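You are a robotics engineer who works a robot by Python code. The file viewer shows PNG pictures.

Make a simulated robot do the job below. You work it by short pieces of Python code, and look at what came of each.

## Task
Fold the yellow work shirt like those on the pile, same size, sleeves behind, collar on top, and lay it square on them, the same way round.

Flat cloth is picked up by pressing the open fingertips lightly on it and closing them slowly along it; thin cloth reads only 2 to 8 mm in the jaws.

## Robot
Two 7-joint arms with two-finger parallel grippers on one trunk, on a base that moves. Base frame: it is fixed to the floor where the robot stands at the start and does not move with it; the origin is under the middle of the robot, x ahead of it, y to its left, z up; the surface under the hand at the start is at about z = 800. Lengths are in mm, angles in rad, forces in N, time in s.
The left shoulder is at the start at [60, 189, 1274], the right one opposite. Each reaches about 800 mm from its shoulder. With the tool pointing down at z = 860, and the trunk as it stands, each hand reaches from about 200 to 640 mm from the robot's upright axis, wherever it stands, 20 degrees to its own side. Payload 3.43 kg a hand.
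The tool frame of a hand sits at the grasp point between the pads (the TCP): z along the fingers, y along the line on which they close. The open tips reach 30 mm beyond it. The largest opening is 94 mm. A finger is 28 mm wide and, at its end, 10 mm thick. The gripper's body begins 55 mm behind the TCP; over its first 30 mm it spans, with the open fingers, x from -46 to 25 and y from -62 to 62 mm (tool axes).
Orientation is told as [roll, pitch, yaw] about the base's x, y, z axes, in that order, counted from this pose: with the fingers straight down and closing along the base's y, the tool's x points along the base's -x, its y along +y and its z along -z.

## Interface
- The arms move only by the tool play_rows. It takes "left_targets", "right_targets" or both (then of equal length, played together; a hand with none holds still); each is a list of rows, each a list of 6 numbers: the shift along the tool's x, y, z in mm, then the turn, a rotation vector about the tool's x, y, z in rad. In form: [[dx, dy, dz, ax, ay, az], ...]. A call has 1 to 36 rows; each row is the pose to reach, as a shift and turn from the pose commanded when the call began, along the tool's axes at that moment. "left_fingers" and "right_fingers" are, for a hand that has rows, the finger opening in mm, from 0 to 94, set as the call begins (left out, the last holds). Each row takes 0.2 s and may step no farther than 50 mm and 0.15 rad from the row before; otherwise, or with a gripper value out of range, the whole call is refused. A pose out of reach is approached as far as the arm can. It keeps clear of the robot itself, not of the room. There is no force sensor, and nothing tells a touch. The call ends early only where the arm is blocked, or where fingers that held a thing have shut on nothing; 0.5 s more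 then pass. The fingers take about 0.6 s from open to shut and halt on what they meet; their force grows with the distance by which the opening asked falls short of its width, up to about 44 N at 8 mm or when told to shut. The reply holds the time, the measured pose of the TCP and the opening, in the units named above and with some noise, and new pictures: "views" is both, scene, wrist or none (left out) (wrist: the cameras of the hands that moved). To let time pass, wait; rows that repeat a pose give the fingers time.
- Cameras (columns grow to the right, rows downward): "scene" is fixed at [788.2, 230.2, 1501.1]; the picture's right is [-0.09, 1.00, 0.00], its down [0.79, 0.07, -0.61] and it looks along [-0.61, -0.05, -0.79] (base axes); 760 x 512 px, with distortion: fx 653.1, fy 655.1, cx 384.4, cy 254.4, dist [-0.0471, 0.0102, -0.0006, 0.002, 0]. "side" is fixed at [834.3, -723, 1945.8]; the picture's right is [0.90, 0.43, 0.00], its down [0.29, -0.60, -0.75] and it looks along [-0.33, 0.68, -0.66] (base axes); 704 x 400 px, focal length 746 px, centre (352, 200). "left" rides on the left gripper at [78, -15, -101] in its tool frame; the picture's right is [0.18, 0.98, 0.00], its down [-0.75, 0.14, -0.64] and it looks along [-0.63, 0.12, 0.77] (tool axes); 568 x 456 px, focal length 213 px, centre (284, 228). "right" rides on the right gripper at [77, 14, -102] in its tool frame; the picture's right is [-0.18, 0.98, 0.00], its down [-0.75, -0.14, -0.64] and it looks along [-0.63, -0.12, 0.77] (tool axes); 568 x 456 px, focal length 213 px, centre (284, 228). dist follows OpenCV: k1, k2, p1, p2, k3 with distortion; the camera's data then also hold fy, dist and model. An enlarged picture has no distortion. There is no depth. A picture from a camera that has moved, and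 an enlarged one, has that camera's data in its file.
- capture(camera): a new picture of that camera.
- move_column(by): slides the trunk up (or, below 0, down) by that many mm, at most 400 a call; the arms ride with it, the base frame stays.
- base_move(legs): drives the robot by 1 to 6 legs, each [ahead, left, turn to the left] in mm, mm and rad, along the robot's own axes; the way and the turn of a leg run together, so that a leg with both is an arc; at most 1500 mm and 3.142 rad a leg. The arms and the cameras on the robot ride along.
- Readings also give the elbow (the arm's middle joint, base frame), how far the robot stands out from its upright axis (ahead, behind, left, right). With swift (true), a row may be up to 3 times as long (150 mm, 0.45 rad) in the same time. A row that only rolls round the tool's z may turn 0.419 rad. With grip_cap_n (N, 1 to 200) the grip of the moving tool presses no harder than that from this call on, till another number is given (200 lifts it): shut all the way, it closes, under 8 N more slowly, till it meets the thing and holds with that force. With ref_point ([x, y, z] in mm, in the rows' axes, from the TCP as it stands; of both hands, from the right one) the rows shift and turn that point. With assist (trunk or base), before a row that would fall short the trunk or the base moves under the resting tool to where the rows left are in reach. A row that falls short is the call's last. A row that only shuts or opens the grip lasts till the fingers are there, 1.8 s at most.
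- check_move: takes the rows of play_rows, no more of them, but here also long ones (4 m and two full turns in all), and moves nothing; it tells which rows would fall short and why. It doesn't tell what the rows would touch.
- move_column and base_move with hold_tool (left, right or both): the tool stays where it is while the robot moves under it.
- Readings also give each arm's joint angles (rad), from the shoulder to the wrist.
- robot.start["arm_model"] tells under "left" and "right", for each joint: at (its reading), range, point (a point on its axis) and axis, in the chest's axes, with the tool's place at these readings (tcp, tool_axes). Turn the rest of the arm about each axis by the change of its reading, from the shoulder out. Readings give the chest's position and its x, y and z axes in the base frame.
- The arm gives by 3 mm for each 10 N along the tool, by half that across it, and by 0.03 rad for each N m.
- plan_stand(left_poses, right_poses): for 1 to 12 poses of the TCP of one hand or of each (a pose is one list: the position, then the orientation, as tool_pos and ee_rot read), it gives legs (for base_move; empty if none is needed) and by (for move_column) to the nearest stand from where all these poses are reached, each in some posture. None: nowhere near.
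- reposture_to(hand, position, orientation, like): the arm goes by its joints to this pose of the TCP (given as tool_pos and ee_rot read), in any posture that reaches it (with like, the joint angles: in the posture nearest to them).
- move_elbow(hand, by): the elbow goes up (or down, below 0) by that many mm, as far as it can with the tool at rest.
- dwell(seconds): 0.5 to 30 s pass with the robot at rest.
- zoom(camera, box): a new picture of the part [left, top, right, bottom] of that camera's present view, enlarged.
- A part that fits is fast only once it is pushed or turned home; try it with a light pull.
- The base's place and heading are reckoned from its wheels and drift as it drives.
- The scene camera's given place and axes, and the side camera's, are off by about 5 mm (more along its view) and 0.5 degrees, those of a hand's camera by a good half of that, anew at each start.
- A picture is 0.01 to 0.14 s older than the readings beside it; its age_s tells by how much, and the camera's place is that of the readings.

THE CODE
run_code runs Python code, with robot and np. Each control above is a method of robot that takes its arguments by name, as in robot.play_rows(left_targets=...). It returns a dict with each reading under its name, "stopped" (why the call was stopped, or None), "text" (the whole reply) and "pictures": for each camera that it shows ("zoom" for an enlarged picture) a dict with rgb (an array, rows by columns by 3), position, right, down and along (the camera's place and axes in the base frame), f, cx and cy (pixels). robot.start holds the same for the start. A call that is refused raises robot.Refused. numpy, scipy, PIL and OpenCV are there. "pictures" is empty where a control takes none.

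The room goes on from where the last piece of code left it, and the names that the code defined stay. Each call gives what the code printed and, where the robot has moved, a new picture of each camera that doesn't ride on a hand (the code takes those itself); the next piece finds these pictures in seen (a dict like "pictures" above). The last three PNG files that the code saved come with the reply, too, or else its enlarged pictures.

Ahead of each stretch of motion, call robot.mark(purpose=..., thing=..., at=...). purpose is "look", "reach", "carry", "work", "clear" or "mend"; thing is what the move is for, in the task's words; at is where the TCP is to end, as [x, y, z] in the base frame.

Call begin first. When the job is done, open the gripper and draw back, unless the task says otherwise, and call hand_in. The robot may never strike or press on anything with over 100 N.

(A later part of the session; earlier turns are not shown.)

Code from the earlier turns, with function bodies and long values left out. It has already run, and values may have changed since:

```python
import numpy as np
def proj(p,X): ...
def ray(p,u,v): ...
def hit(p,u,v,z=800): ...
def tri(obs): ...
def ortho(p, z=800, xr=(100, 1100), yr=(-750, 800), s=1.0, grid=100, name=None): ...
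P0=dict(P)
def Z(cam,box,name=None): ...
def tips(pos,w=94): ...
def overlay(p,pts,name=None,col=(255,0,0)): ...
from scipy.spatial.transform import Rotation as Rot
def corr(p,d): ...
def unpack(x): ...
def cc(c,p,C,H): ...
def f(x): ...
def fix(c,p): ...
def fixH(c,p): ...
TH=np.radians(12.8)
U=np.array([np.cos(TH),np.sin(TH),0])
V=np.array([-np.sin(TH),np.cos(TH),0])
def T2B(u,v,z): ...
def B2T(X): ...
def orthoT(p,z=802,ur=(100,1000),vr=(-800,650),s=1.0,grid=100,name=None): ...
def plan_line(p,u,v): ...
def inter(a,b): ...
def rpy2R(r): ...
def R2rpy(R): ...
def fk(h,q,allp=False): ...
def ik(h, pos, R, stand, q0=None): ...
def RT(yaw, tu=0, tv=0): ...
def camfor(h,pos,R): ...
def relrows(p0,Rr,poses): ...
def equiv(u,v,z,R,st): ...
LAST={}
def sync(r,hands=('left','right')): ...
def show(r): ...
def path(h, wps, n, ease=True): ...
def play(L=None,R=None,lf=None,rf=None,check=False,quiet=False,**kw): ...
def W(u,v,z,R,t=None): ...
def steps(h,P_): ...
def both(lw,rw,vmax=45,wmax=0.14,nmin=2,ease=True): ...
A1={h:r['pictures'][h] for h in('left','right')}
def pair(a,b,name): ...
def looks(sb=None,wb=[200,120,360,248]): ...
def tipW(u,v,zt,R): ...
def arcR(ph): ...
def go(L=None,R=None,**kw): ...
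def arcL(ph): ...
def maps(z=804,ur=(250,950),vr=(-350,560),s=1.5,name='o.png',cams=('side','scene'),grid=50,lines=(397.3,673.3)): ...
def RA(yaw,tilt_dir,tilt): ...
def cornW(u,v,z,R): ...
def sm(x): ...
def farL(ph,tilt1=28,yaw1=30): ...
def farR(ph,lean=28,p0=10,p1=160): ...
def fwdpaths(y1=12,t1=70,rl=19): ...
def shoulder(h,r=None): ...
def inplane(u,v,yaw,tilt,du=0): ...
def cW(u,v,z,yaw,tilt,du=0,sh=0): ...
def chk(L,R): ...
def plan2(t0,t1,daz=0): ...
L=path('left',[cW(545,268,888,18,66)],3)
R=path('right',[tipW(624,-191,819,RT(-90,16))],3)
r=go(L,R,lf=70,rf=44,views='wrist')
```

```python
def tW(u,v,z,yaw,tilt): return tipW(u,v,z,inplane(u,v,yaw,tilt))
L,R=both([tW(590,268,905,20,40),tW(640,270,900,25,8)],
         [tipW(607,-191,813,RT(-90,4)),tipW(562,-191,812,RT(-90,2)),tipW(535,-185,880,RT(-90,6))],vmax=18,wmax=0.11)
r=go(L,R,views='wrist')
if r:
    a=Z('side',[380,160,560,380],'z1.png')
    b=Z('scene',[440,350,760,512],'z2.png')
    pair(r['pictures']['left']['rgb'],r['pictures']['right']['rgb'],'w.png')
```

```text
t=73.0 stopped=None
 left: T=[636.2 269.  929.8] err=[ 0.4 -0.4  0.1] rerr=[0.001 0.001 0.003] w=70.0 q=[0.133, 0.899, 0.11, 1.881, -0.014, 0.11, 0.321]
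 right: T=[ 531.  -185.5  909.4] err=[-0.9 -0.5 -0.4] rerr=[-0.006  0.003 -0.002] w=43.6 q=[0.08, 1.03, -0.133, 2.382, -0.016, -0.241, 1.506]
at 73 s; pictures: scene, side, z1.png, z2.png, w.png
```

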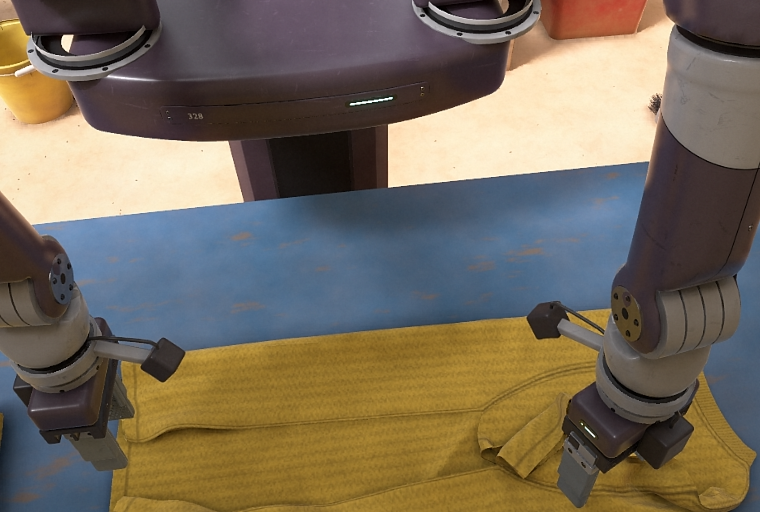

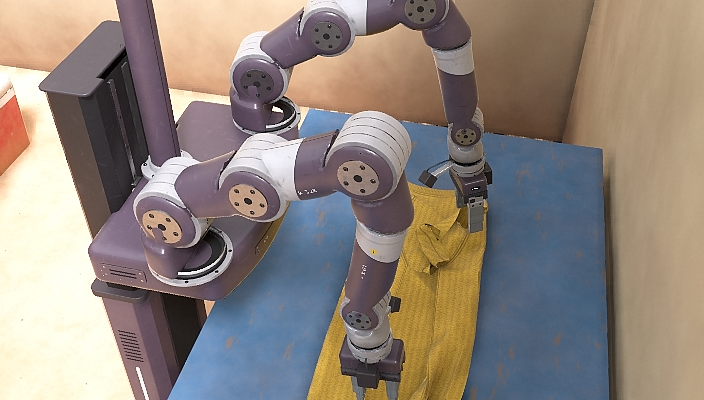

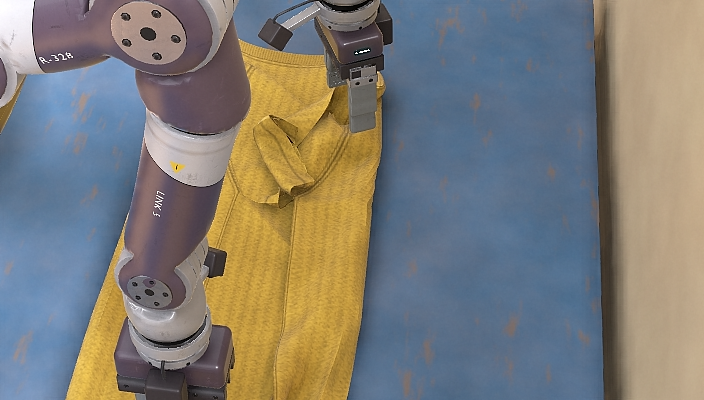

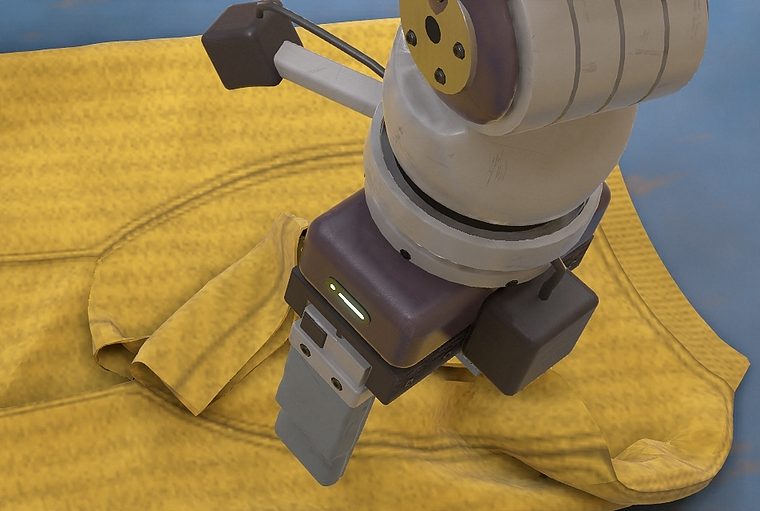

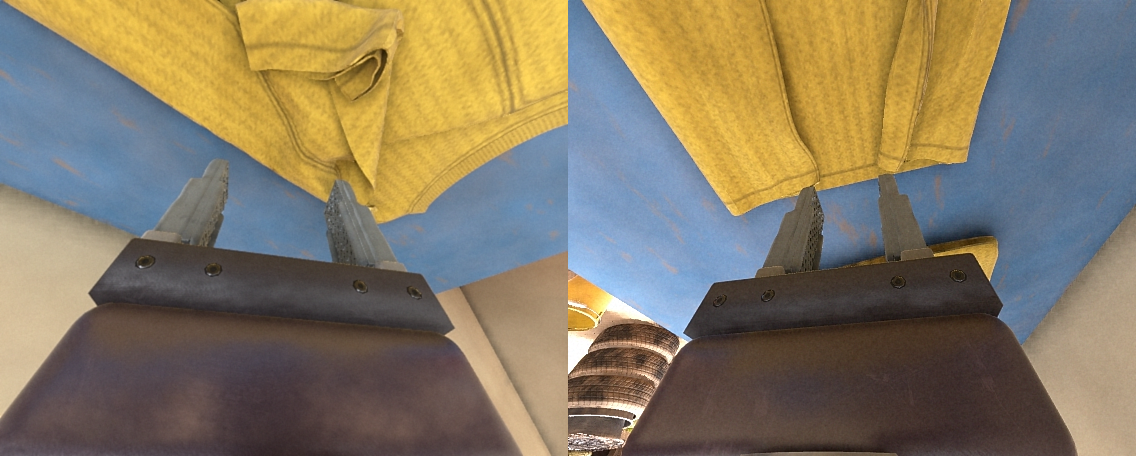

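```python
zr=Z('right',[270,0,450,190],'z1.png')
zl=Z('left',[220,0,440,230],'z2.png')
a=Z('side',[405,190,495,285],'z3.png')
rr=fix('right',zr)
print(zr['rgb'].shape)
```

```text
(456, 568, 3)
at 73 s; pictures: z1.png, z2.png, z3.png
```

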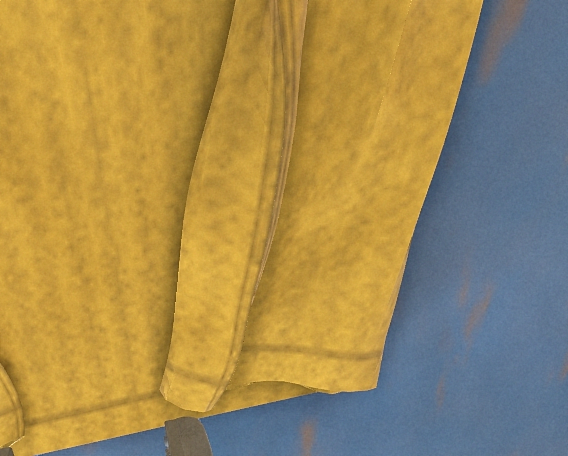

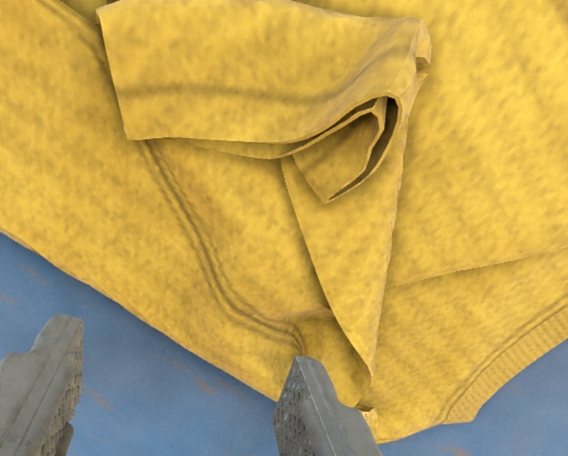

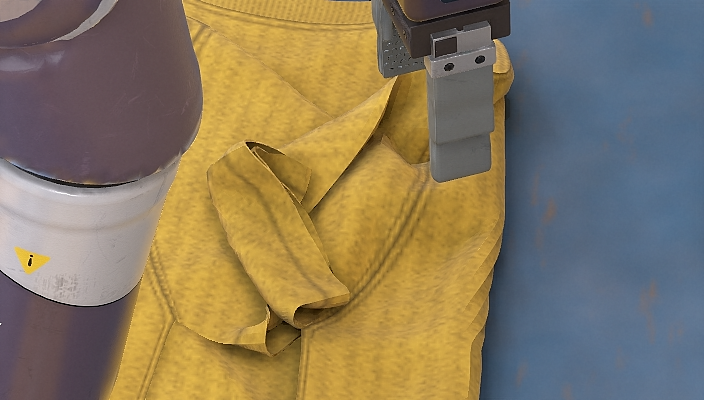

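```python
sa=fix('side',a); lz=fix('left',zl); lz['position']=lz['position']-3.5*U+2*V
for nm,p1,p2 in [('cuff lower corner',(349,301),(127,138)),('tent top',(248,143),(392,97)),('tip',(300,203),(326,202)),('shoulder wing',(396,77),(372,374)),('low fold',(294,325),(97,12)),('bump',(385,137),(330,310)),('edge start',(310,212),(281,157))]:
    X_,res=tri([(sa,*p1),(lz,*p2)]); print(nm,B2T(X_).round(1),res)
print('hem curl edge',[B2T(hit(rr,*p,818))[:2].round(0).tolist() for p in [(208,410),(240,350),(265,265),(290,170),(305,60)]])
print('hem curl fold',[B2T(hit(rr,*p,812))[:2].round(0).tolist() for p in [(162,390),(175,300),(190,190),(215,100),(235,0)]])
print('far fold',[B2T(hit(rr,*p,805))[:2].round(0).tolist() for p in [(378,388),(410,240),(450,120),(484,0)]])
sc=Z('scene',[100,470,400,512],'z1.png')
sd=Z('side',[390,300,490,400],'z2.png')
```

```text
cuff lower corner [610.9 218.5 817.3] [array([ 0.3, -0.2]), array([ 0. , -0.4])]
tent top [547.  279.1 856. ] [array([-1.4, -0.4]), array([-2.2,  2.7])]
tip [579.1 303.6 798.1] [array([ 6.8, -1.1]), array([ 4.2, -8.4])]
shoulder wing [615.2 364.4 842.4] [array([ 2.4, -2.7]), array([-0.2, -3.7])]
low fold [586.5 193.9 819.2] [array([-0.3, -0.1]), array([-0.2,  0.5])]
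bump [612.6 335.4 822.2] [array([-2.3,  1.2]), array([-0.7,  2.9])]
edge start [581.4 271.1 822.2] [array([-3.8,  0.2]), array([-2.6,  5.5])]
hem curl edge [[584.0, -204.0], [597.0, -182.0], [606.0, -154.0], [614.0, -129.0], [617.0, -103.0]]
hem curl fold [[567.0, -194.0], [575.0, -161.0], [583.0, -128.0], [593.0, -107.0], [599.0, -87.0]]
far fold [[663.0, -218.0], [666.0, -161.0], [672.0, -127.0], [676.0, -100.0]]
at 73 s; pictures: z1.png, z2.png
```

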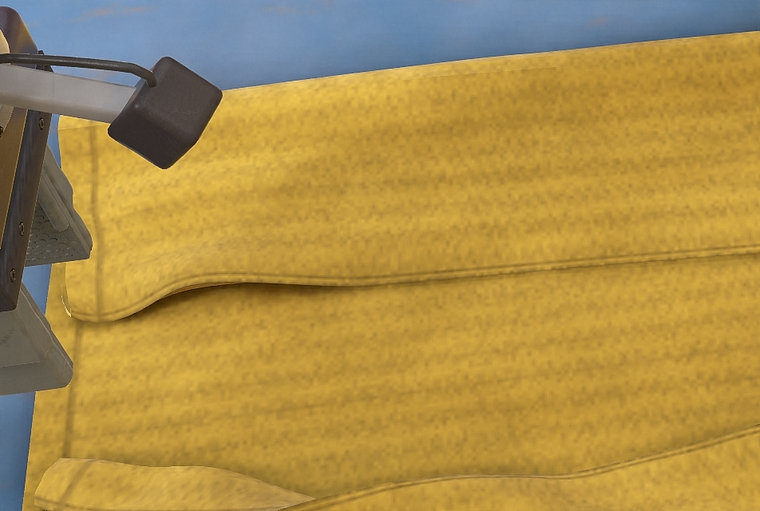

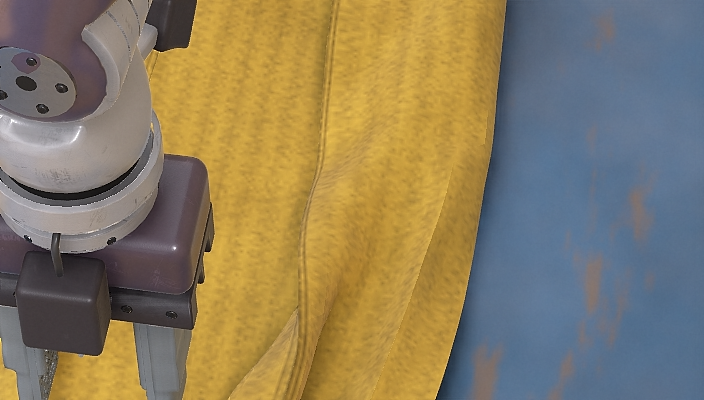

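```python
robot.mark(purpose='work',thing='yellow work shirt, stroke the far cuff and hem corner flat',at=[float(x) for x in T2B(490,255,858)])
L,R=both([tipW(634,276,850,RT(10,3),0.35),tipW(628,277,828,RT(8,0),0.55),tipW(560,268,828,RT(8,0),1.0)],
         [tipW(600,-150,850,RT(-90,8),0.3),tipW(622,-140,817,RT(-90,6),0.55),tipW(560,-146,816,RT(-90,3),1.0)],vmax=20,wmax=0.11)
r=go(L,R,lf=60,rf=0,views='wrist')
if r:
    a=Z('side',[380,170,520,310],'z1.png')
    b=Z('scene',[440,350,760,512],'z2.png')
    pair(r['pictures']['left']['rgb'],r['pictures']['right']['rgb'],'w.png')
```

```text
Traceback (most recent call last):
  File "code63", line 3, in <module>
    L,R=both([tipW(634,276,850,RT(10,3),0.35),tipW(628,277,828,RT(8,0),0.55),tipW(560,268,828,RT(8,0),1.0)],
              ~~~~^^^^^^^^^^^^^^^^^^^^^^^^^^^
TypeError: tipW() takes 4 positional arguments but 5 were given
at 73 s; pictures: none, as the robot has not moved
```

```python
def tw(u,v,z,R,t): return tipW(u,v,z,R)+(t,)
L,R=both([tw(634,276,860,RT(12,4),0.3),tw(628,277,828,RT(8,0),0.55),tw(560,268,828,RT(8,0),1.0)],
         [tw(622,-145,850,RT(-90,12),0.35),tw(630,-140,817,RT(-90,12),0.55),tw(555,-146,816,RT(-90,4),1.0)],vmax=24,wmax=0.11)
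r=go(L,R,lf=60,rf=4,views='wrist')
if r:
    a=Z('side',[380,170,520,310],'z1.png')
    b=Z('scene',[440,350,760,512],'z2.png')
    pair(r['pictures']['left']['rgb'],r['pictures']['right']['rgb'],'w.png')
```

```text
t=76.2 stopped=None
 left: T=[561.3 267.8 857.9] err=[ 1.3 -0.2 -0.1] rerr=[ 0.001 -0.002  0.002] w=60.1 q=[0.159, 1.012, 0.236, 1.892, 0.007, -0.002, -0.021]
 right: T=[ 553.2 -145.5  846.1] err=[0.3 0.5 0.2] rerr=[ 0.003  0.    -0.002] w=2.9 q=[-0.052, 1.213, -0.079, 2.135, 0.003, -0.201, 1.618]
at 76 s; pictures: scene, side, z1.png, z2.png, w.png
```

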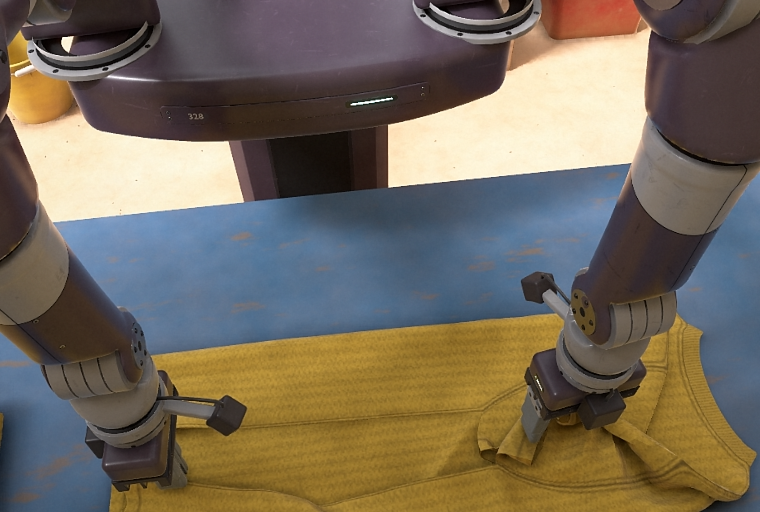

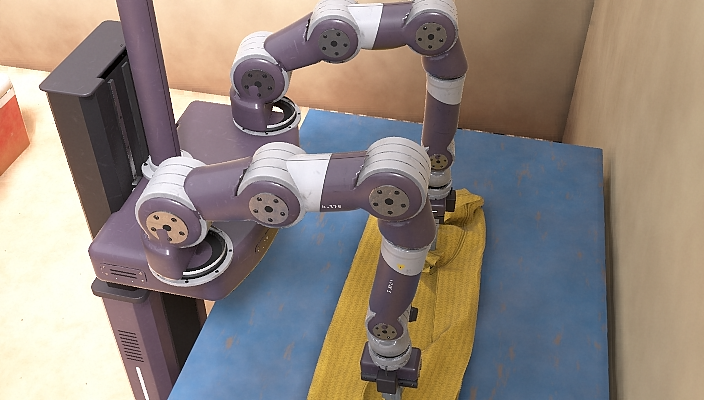

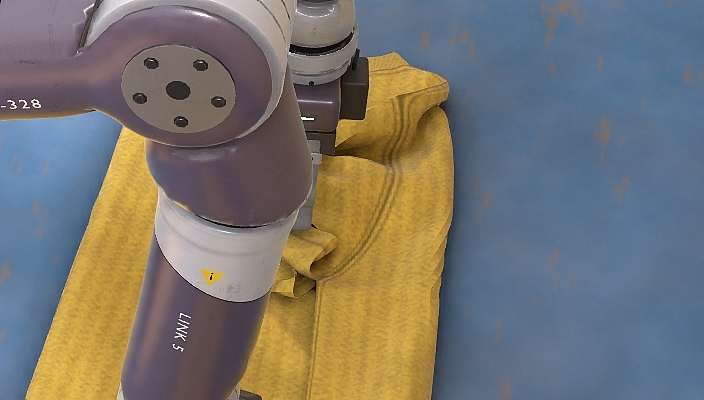

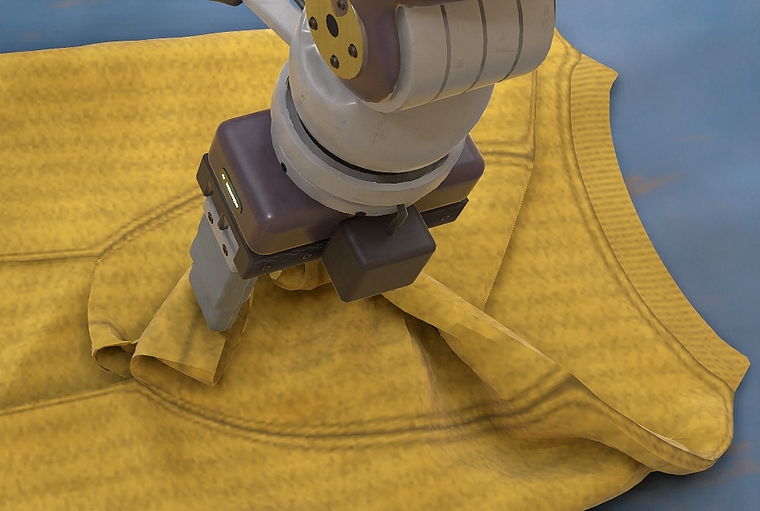

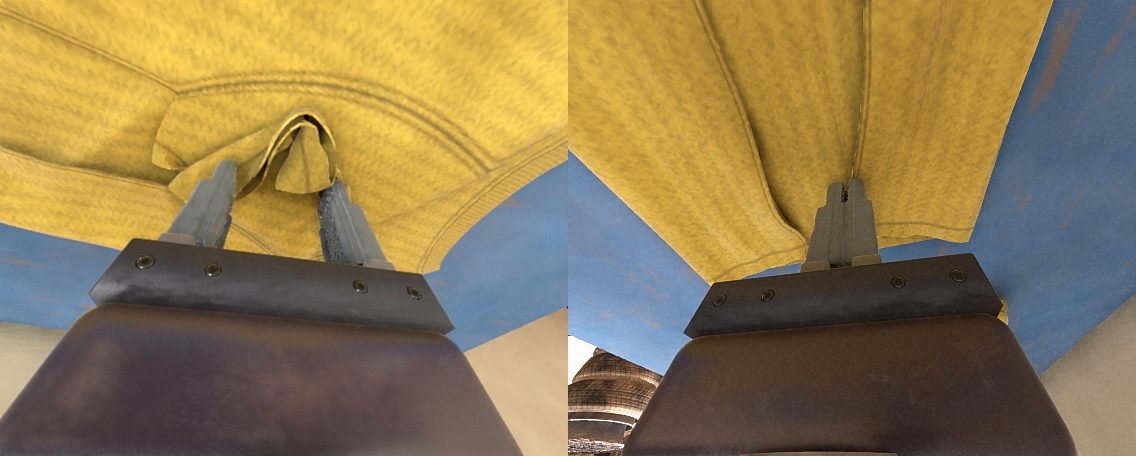

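```python
zl=Z('left',[150,80,460,290],'z1.png')
a=Z('side',[430,180,510,260],'z2.png')
maps(ur=(380,780),vr=(100,560),s=2.5,cams=('side','scene'),lines=(403,679),z=808)
```

```text
at 76 s; pictures: z1.png, z2.png, o.png
```

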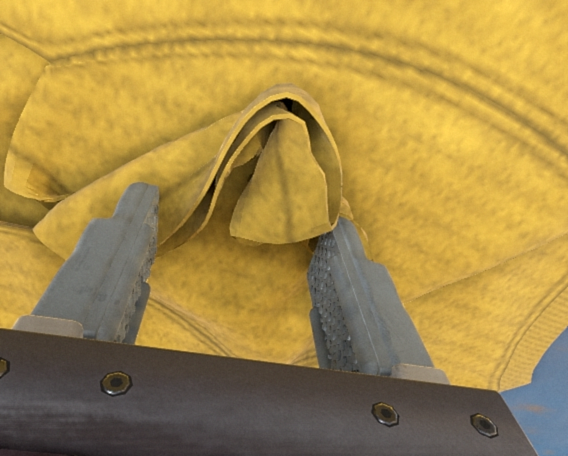

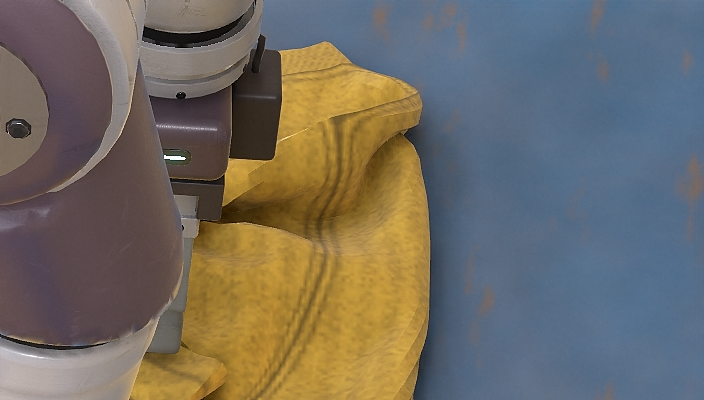

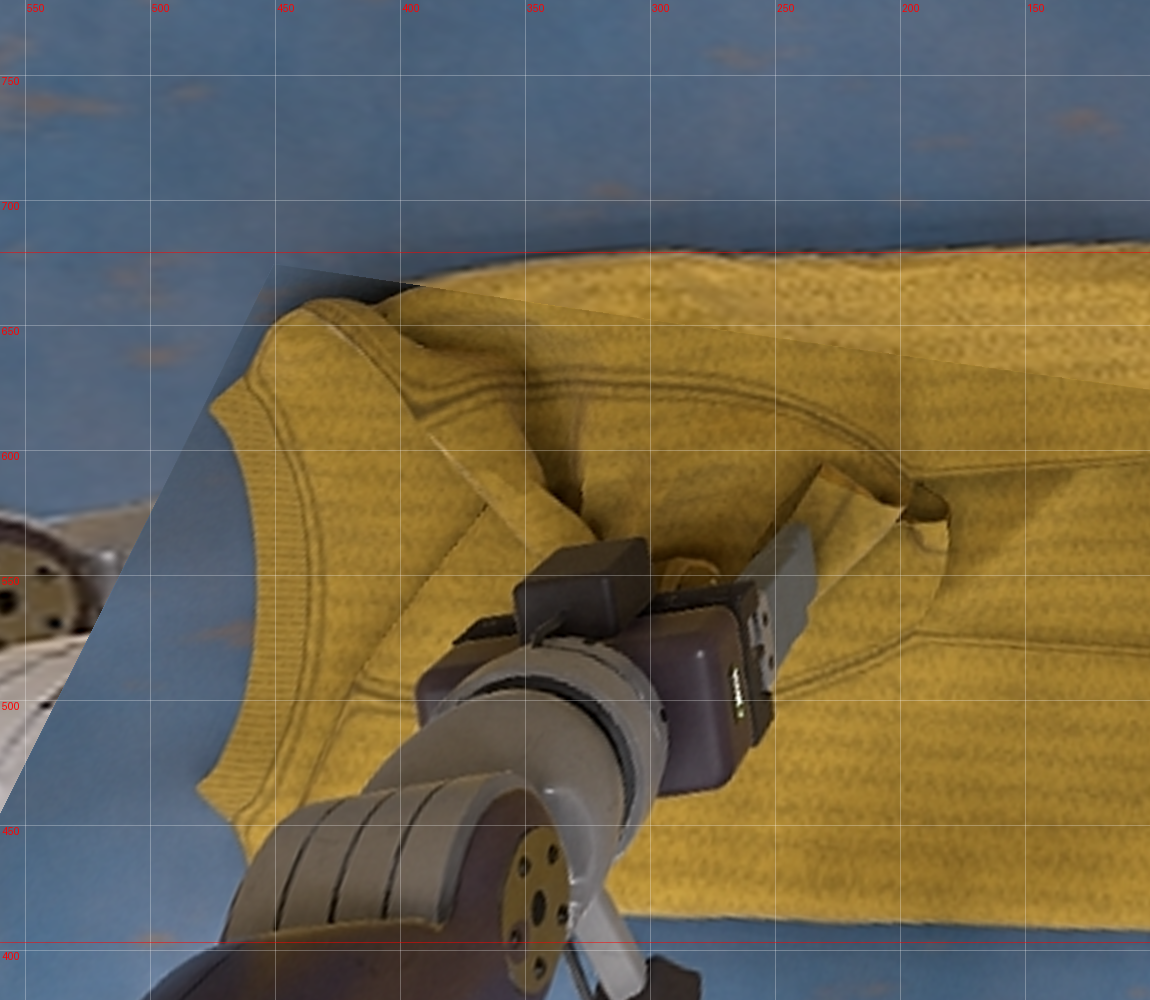

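```python
L,R=both([tw(575,269,830,RT(8,0),0.15),tw(612,272,836,RT(8,0),1.0)],[tw(535,-146,860,RT(-80,6),0.25),tw(440,-110,930,RT(0,0),1.0)],vmax=30,wmax=0.14)
r=go(L,R,rf=50,views='wrist')
if r:
    zl2=Z('left',[150,20,460,230],'z1.png')
    a=Z('side',[395,190,495,280],'z2.png')
```

```text
t=80.0 stopped=None
 left: T=[612.  272.4 865.6] err=[-0.   0.4 -0.4] rerr=[0.    0.    0.002] w=60.1 q=[0.148, 1.065, 0.161, 1.737, 0.003, 0.18, -0.009]
 right: T=[ 440.  -109.6  960.2] err=[-0.   0.4  0.2] rerr=[-0.003 -0.003 -0.   ] w=50.2 q=[-0.248, 0.747, 0.044, 2.595, 0.012, -0.248, 0.23]
at 80 s; pictures: scene, side, z1.png, z2.png
```

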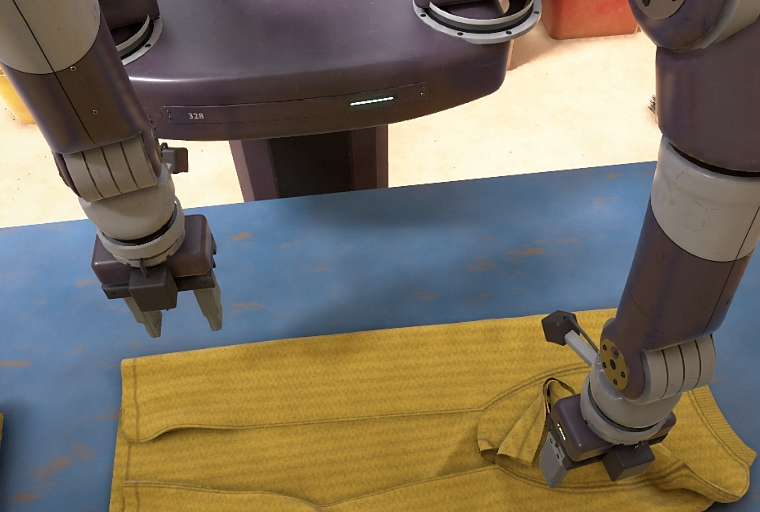

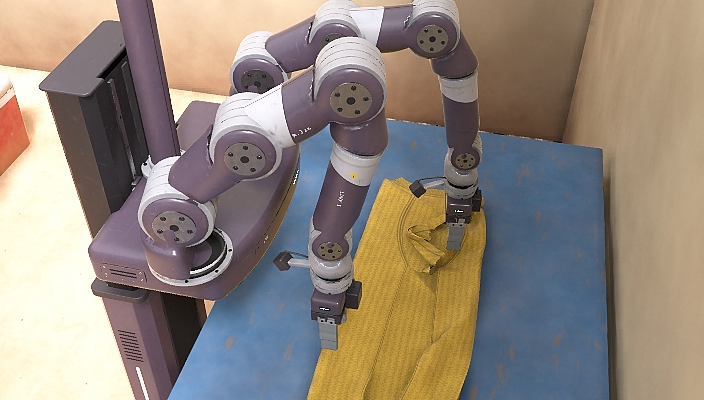

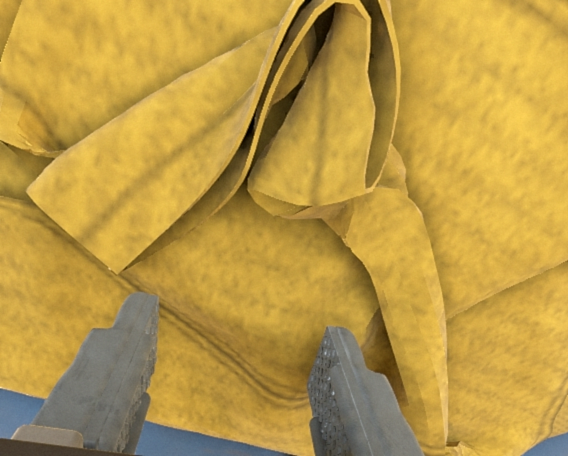

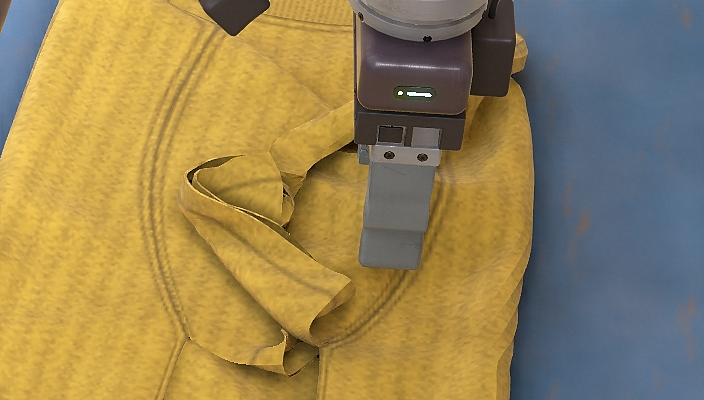

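```python
zl3=Z('left',[170,0,400,185],'z1.png')
b=Z('scene',[480,360,620,480],'z2.png')
sa=fix('side',a); lz=fix('left',zl2); lz['position']=lz['position']-3.5*U+2*V
for nm,p1,p2 in [('lower corner',(351,282),(118,273)),('low fold',(310,333),(28,190)),('join',(272,153),(372,190)),('inner',(283,224),(248,188)),('top',(190,178),(338,0))]:
    X_,res=tri([(sa,*p1),(lz,*p2)]); print(nm,B2T(X_).round(1),res)
```

```text
lower corner [598.6 227.1 829.6] [array([-0.8,  0.2]), array([0.2, 1.3])]
low fold [583.9 195.5 823.5] [array([-1.5,  0.1]), array([0.5, 2.5])]
join [548.5 294.4 840.6] [array([-3.2,  0.2]), array([-1.5,  6.4])]
inner [560.7 261.9 826.1] [array([-1.7,  0.1]), array([-0.2,  3.1])]
top [515.6 268.  840.5] [array([2.7, 0.8]), array([ 3.4, -8.6])]
at 80 s; pictures: z1.png, z2.png
```

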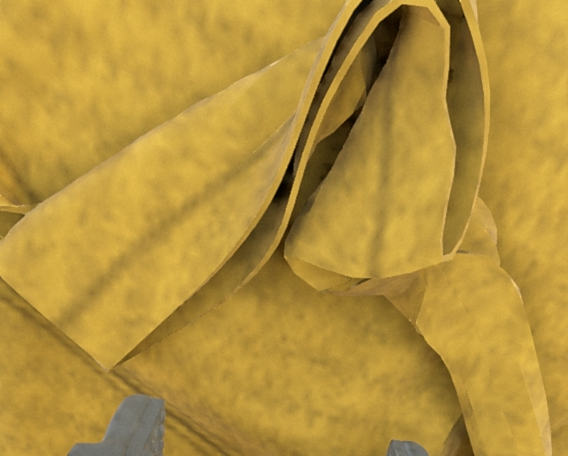

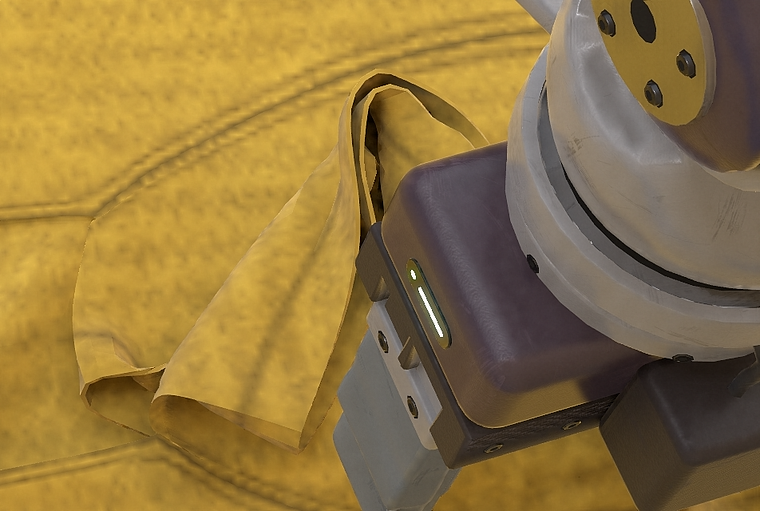

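```python
L,_=both([tw(604,270,830,RT(7,0),0.35),tw(540,267,826,RT(5,0),1.0)],None,vmax=15)
r=go(L,None,lf=6)
L,_=both([tipW(515,264,825,RT(5,0))],None,vmax=7)
r=go(L,None,lf=94)
zl2=Z('left',[130,40,440,290],'z1.png')
a=Z('side',[385,190,495,290],'z2.png')
b=Z('scene',[440,330,760,512],'z3.png')
```

```text
t=82.3 stopped=None
 left: T=[540.3 267.  855.8] err=[ 0.3  0.  -0.2] rerr=[ 0.002 -0.005  0.   ] w=10.1 q=[0.164, 0.97, 0.316, 1.92, 0.005, -0.072, -0.08]
 right: T=[ 440.2 -109.7  960. ] err=[0.2 0.3 0. ] rerr=[-0.002 -0.002 -0.001] w=50.2 q=[-0.246, 0.749, 0.042, 2.594, 0.01, -0.246, 0.234]
t=83.9 stopped=None
 left: T=[515.4 264.1 855.1] err=[0.4 0.1 0.1] rerr=[ 0.001 -0.002  0.   ] w=93.9 q=[0.169, 0.948, 0.36, 1.981, 0.0, -0.15, -0.08]
 right: T=[ 440.1 -109.7  960. ] err=[0.1 0.3 0. ] rerr=[-0.002 -0.002 -0.001] w=50.2 q=[-0.246, 0.749, 0.042, 2.594, 0.01, -0.246, 0.234]
at 84 s; pictures: scene, side, z1.png, z2.png, z3.png
```

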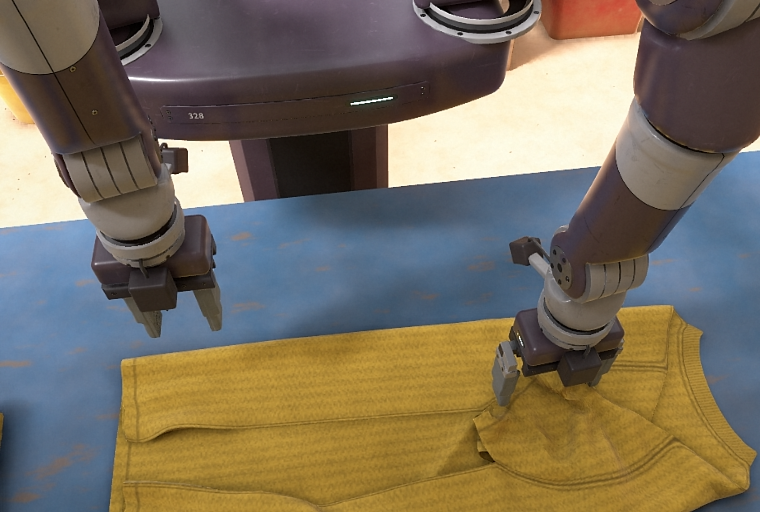

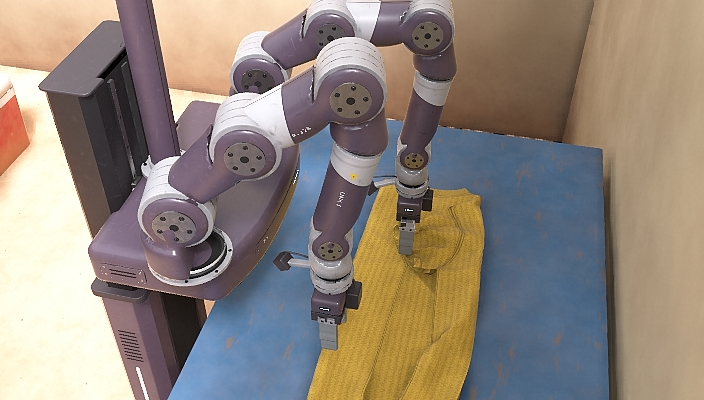

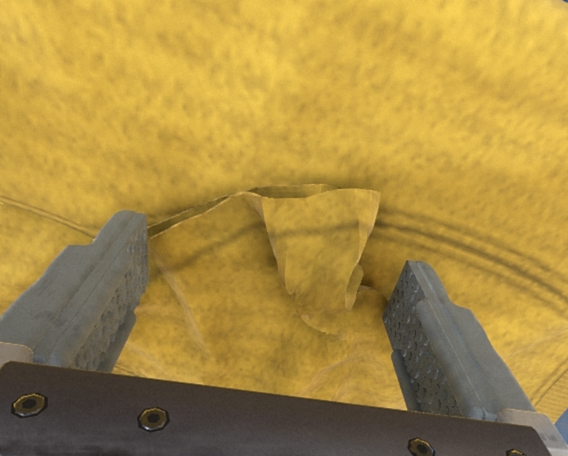

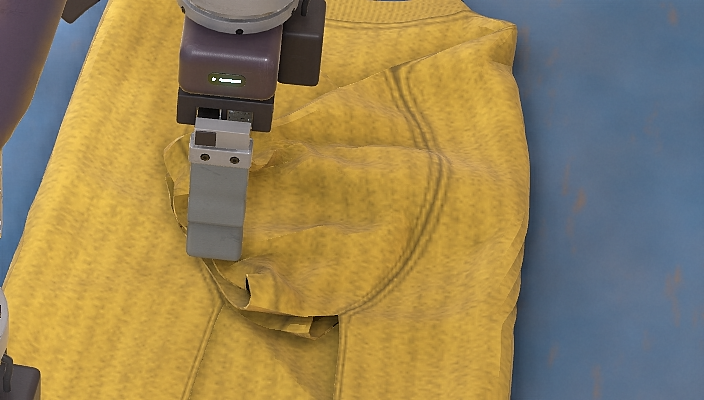

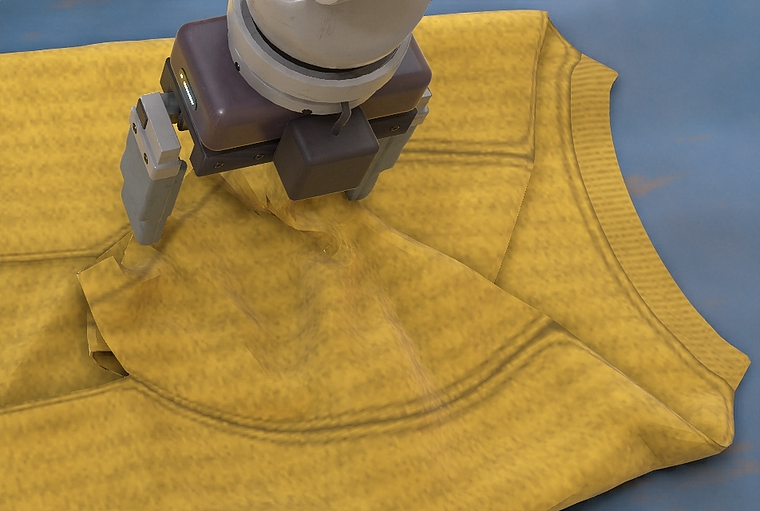

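```python
robot.mark(purpose='clear',thing='yellow work shirt, far sleeve',at=[float(x) for x in T2B(520,230,950)])
L,_=both([tw(512,264,850,RT(5,0),0.3),tw(520,235,925,RT(0,0),1.0)],None,vmax=30)
r=go(L,None,lf=50,views='wrist')
ps=maps(ur=(330,760),s=1.6,cams=('scene','side'),lines=(403,679),z=807)
a=Z('side',[360,170,520,310],'z1.png')
b=Z('scene',[560,290,760,512],'z2.png')
```

```text
t=85.5 stopped=None
 left: T=[520.3 235.5 954.9] err=[ 0.3  0.5 -0.1] rerr=[ 0.    -0.002 -0.001] w=58.7 q=[0.068, 0.632, 0.29, 2.176, -0.021, 0.038, -0.045]
 right: T=[ 440.3 -109.8  960. ] err=[0.3 0.2 0. ] rerr=[-0.002 -0.002 -0.001] w=50.2 q=[-0.246, 0.749, 0.042, 2.594, 0.01, -0.244, 0.234]
at 86 s; pictures: scene, side, o.png, z1.png, z2.png
```

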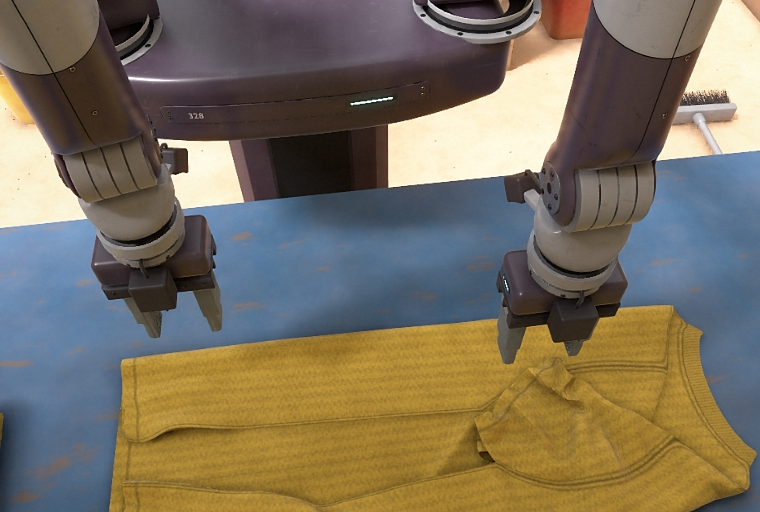

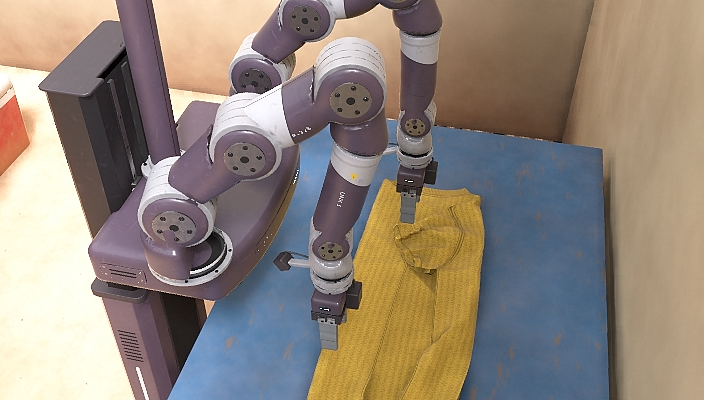

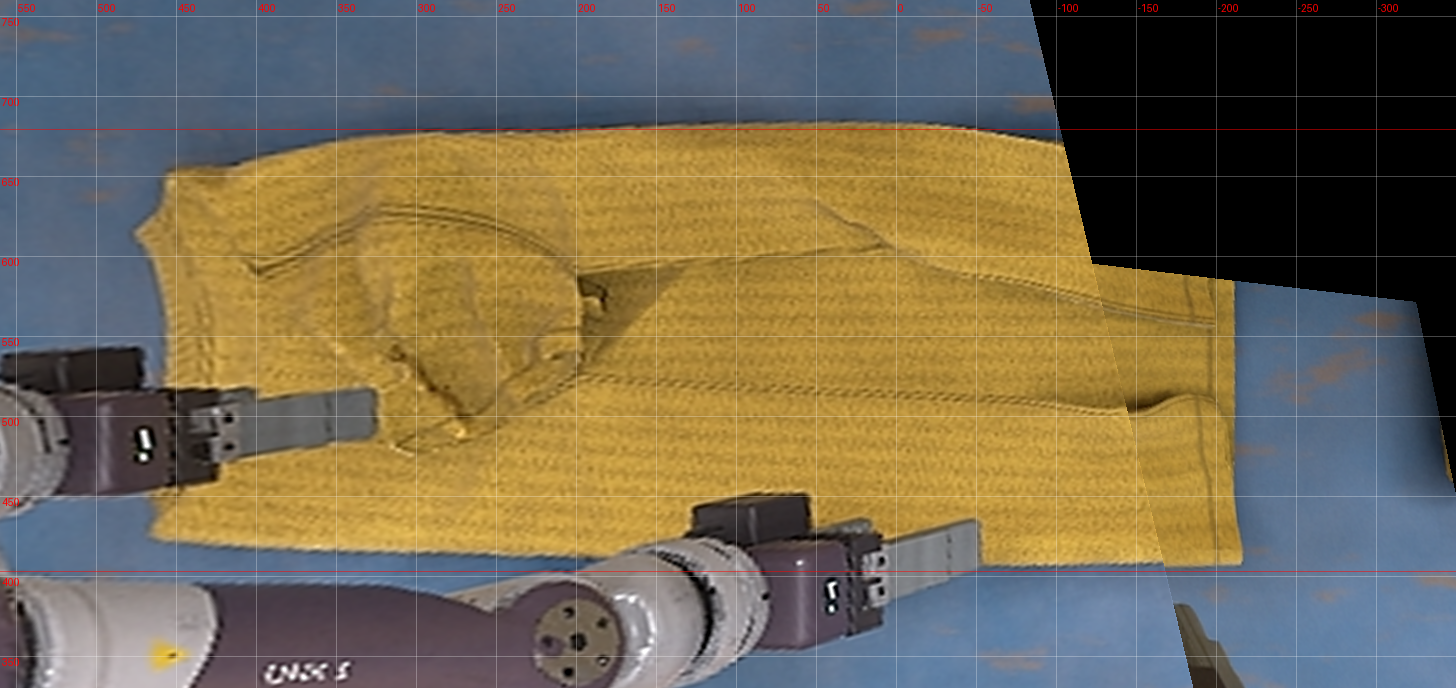

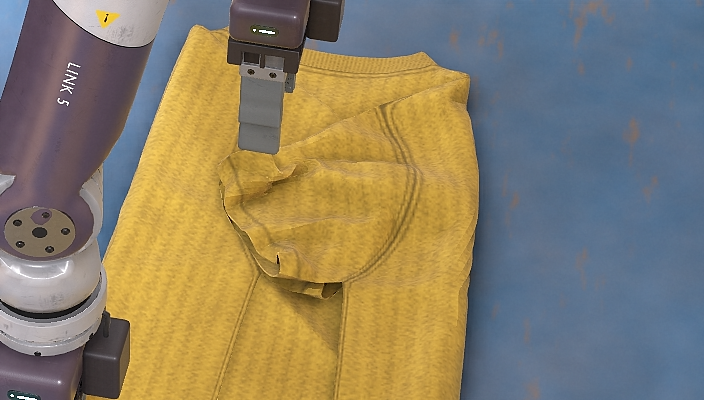

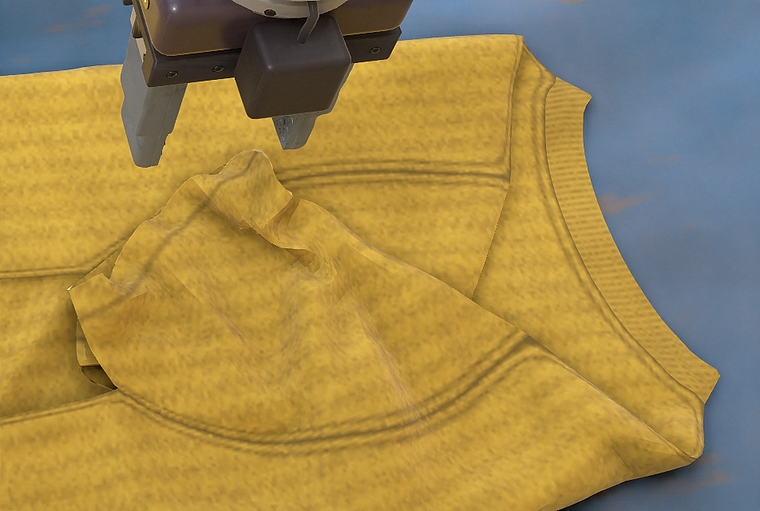

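```python
rr=fix('right',A1['right'])
print('table right end',B2T(hit(rr,846/2,527/2,797)),B2T(hit(rr,500/2,529/2,797)),'start view',B2T(hit(fixH('right',P0['right']),0,523/2,797)),B2T(hit(fixH('right',P0['right']),230/2,645/2,797)))
def standnow():
    r=LAST['r']; x,y,h=r['robot x, y, heading']; t=B2T([x,y,0]); return t[0],t[1],np.degrees(h-TH),r['chest position'][2]
print(standnow())
def eq(P_,st):
    # poses seen from stand st=(u,v,head_deg,chest_z) mapped to the present stand
    s0=standnow(); Rz=Rot.from_euler('z',np.radians(s0[2]-st[2])).as_matrix()
    return [(Rz@(p-T2B(st[0],st[1],st[3]))+T2B(s0[0],s0[1],s0[3]),Rz@R) for p,R in P_]
def pairposes(v,z,far,un=435,uf=645):
    n=tipW(un,v,z,RT(0));f_=tipW(uf,v,z,RT(0))
    return (f_,n) if far=='left' else (n,f_)
for far,head,us in [('right',0,190),('right',20,165),('right',35,140),('right',45,130),('left',0,190),('left',-20,165)]:
    for cz in (1300,):
        out=[]
        rng=range(-150,401,50) if far=='right' else range(-400,151,50)
        for dv in rng:
            s=''
            for z in (802,1085):
                l,r_=pairposes(dv,z,far)
                t=chk(eq([l],(us,0,head,cz)),eq([r_],(us,0,head,cz)))
                s+='Y' if 'every row' in t else ('c' if ('itself' in t or 'other arm' in t or 'near' in t) else '-')
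            out.append(f'{dv}:{s}')
        print(far,head,us,cz,' '.join(out))
print(t)
```

```text
table right end [ 919.30670398 -913.15353323  797.        ] [ 198.73765438 -916.18443233  797.        ] start view [ 375.53701186 -927.04697249  797.        ] [ 759.61352306 -932.19586184  797.        ]
(np.float64(170.1852094637705), np.float64(27.78622823940962), np.float64(-0.19492850712188944), 1233.1)
right 0 190 1300 -150:Yc -100:YY -50:YY 0:YY 50:YY 100:YY 150:YY 200:-- 250:-- 300:-- 350:-- 400:--
right 20 165 1300 -150:c- -100:Y- -50:YY 0:YY 50:YY 100:YY 150:YY 200:YY 250:-- 300:-- 350:-- 400:--
right 35 140 1300 -150:-- -100:-- -50:-- 0:YY 50:YY 100:YY 150:YY 200:YY 250:YY 300:-- 350:-- 400:--
right 45 130 1300 -150:-- -100:-- -50:-- 0:-- 50:YY 100:YY 150:YY 200:YY 250:YY 300:YY 350:-- 400:--
left 0 190 1300 -400:-- -350:-- -300:-- -250:-- -200:-- -150:c- -100:c- -50:Y- 0:c- 50:c- 100:c- 150:c-
left -20 165 1300 -400:-- -350:-- -300:-- -250:-- -200:YY -150:YY -100:YY -50:YY 0:Y- 50:Y- 100:Y- 150:--
right hand would fall short: row 1 (row 1: the arm would meet the robot's body; short by 353.0 mm and 0.314 rad; no clear posture reaches the last pose from here; it does with the base 0.0 mm ahead and 100.0 to the left and the trunk moved by 150.0; with assist the robot looks for a place from which the rows are in reach)
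at 86 s; pictures: scene, side
```

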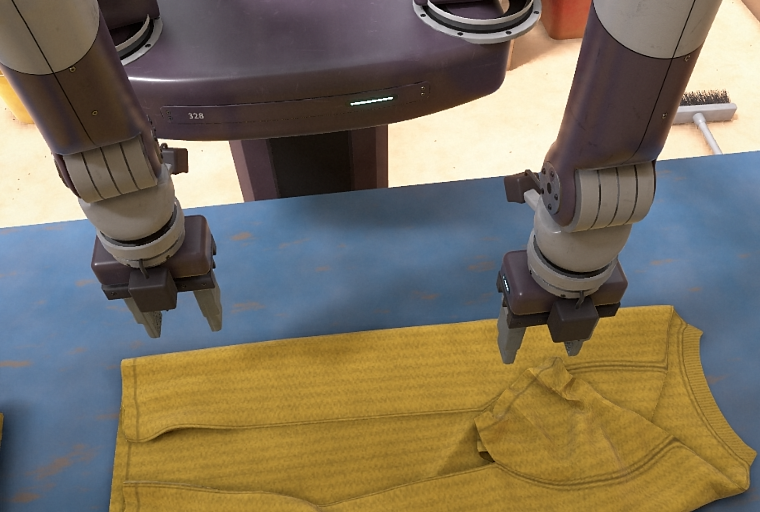

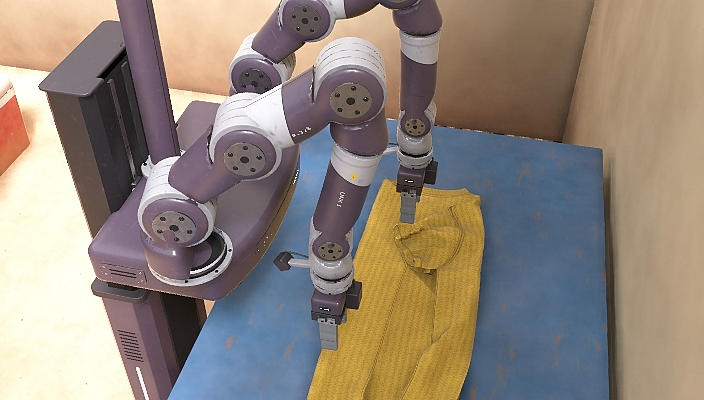

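```python
def segd(a,b,c,d,n=12):
    t=np.linspace(0,1,n)[:,None]; A=a+t*(b-a);B=c+t*(d-c); return np.min(np.linalg.norm(A[:,None]-B[None],axis=2))
def caps(h,q):
    P_,Rt,p=fk(h,q,True); cam=P_+Rt@np.array([88,-15 if h=='left' else 14,-105])
    return [(p[0],p[1],60),(p[1],p[2],55),(p[2],p[3],55),(p[3],p[5],45),(p[5],P_-85*Rt[:,2],48),(cam,cam,28)]
def clear(ql,qr):
    A=caps('left',ql);B=caps('right',qr)
    return min((segd(a,b,c,d)-r1-r2,i,j) for i,(a,b,r1) in enumerate(A) for j,(c,d,r2) in enumerate(B))
def chestclear(h,q):
    m=1e9
    for a,b,r_ in caps(h,q)[3:]:
        for t in np.linspace(0,1,10):
            p=a+t*(b-a); fx=150-45*(min(abs(p[1]),280)/280)**2
            d=np.array([max(p[0]-fx,0),max(abs(p[1])-280,0),max(p[2]+100,-190-p[2],0)]); m=min(m,np.linalg.norm(d)-r_)
    return m
def evalpath(LP_,RP_,st,ql=None,qr=None,verbose=False):
    ql=np.array(ql if ql is not None else LAST['r']['left_joint angles']);qr=np.array(qr if qr is not None else LAST['r']['right_joint angles'])
    s=(st[0],st[1],np.radians(st[2]),st[3]); out=[]
    for l,r_ in zip(LP_,RP_):
        ql,el=ik('left',l[0],l[1],s,ql);qr,er=ik('right',r_[0],r_[1],s,qr)
        out.append((el,er,clear(ql,qr)[0],min(chestclear('left',ql),chestclear('right',qr))))
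        if verbose: print(np.round(out[-1]),ql.round(2),qr.round(2))
    o=np.array(out); return o[:,0].max().round(1),o[:,1].max().round(1),o[:,2].min().round(),o[:,3].min().round()
def foldpath(d0,d1):
    pts=[(d0,802),(d0-25,910),(d0-110,1010),(d0-200,1055),(d1,1065),((d0+d1)/2,1065),(d0,1065),(d0-70,1005),(d0-140,940),(d0-210,875),(d1,818)]
    pp=[pairposes(dv,z,'right',440,640) for dv,z in pts]; return [p[0] for p in pp],[p[1] for p in pp]
for head,us in [(20,165),(28,155),(35,145),(42,135)]:
    for cz in (1236,1290):
        for d0 in (200,230,260,290):
            print(head,us,cz,d0,evalpath(*foldpath(d0,d0-280),(us,0,head,cz)))
```

```text
20 165 1236 200 (np.float64(0.0), np.float64(6.4), np.float64(-1.0), np.float64(13.0))
20 165 1236 230 (np.float64(0.0), np.float64(16.8), np.float64(9.0), np.float64(19.0))
20 165 1236 260 (np.float64(0.0), np.float64(27.9), np.float64(9.0), np.float64(25.0))
20 165 1236 290 (np.float64(0.0), np.float64(39.7), np.float64(5.0), np.float64(32.0))
20 165 1290 200 (np.float64(0.0), np.float64(0.0), np.float64(1.0), np.float64(-16.0))
20 165 1290 230 (np.float64(0.0), np.float64(0.7), np.float64(3.0), np.float64(-12.0))
20 165 1290 260 (np.float64(0.0), np.float64(12.8), np.float64(0.0), np.float64(-6.0))
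20 165 1290 290 (np.float64(0.0), np.float64(27.3), np.float64(-1.0), np.float64(1.0))
28 155 1236 200 (np.float64(0.0), np.float64(0.0), np.float64(-16.0), np.float64(13.0))
28 155 1236 230 (np.float64(0.0), np.float64(6.8), np.float64(1.0), np.float64(19.0))
28 155 1236 260 (np.float64(0.0), np.float64(17.6), np.float64(19.0), np.float64(28.0))
28 155 1236 290 (np.float64(0.0), np.float64(29.0), np.float64(22.0), np.float64(38.0))
28 155 1290 200 (np.float64(0.0), np.float64(0.0), np.float64(-16.0), np.float64(-18.0))
28 155 1290 230 (np.float64(0.0), np.float64(0.0), np.float64(6.0), np.float64(-16.0))
28 155 1290 260 (np.float64(0.0), np.float64(1.6), np.float64(10.0), np.float64(-9.0))
28 155 1290 290 (np.float64(0.0), np.float64(14.0), np.float64(16.0), np.float64(1.0))
35 145 1236 200 (np.float64(0.0), np.float64(0.0), np.float64(-31.0), np.float64(7.0))
35 145 1236 230 (np.float64(0.0), np.float64(0.0), np.float64(-13.0), np.float64(19.0))
35 145 1236 260 (np.float64(0.0), np.float64(9.0), np.float64(5.0), np.float64(29.0))
35 145 1236 290 (np.float64(0.0), np.float64(20.1), np.float64(23.0), np.float64(41.0))
35 145 1290 200 (np.float64(0.0), np.float64(0.0), np.float64(-31.0), np.float64(-18.0))
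35 145 1290 230 (np.float64(0.0), np.float64(0.0), np.float64(-12.0), np.float64(-18.0))
35 145 1290 260 (np.float64(0.0), np.float64(0.0), np.float64(10.0), np.float64(-12.0))
35 145 1290 290 (np.float64(0.0), np.float64(4.3), np.float64(24.0), np.float64(-1.0))
42 135 1236 200 (np.float64(0.0), np.float64(0.0), np.float64(-45.0), np.float64(-10.0))
42 135 1236 230 (np.float64(0.0), np.float64(0.0), np.float64(-29.0), np.float64(5.0))
42 135 1236 260 (np.float64(0.0), np.float64(0.9), np.float64(-10.0), np.float64(20.0))
42 135 1236 290 (np.float64(0.0), np.float64(11.5), np.float64(8.0), np.float64(36.0))
42 135 1290 200 (np.float64(0.0), np.float64(0.0), np.float64(-41.0), np.float64(-23.0))
42 135 1290 230 (np.float64(0.0), np.float64(0.0), np.float64(-29.0), np.float64(-18.0))
42 135 1290 260 (np.float64(0.0), np.float64(0.0), np.float64(-7.0), np.float64(-17.0))
42 135 1290 290 (np.float64(0.0), np.float64(0.0), np.float64(13.0), np.float64(-5.0))
at 86 s; pictures: none, as the robot has not moved
```

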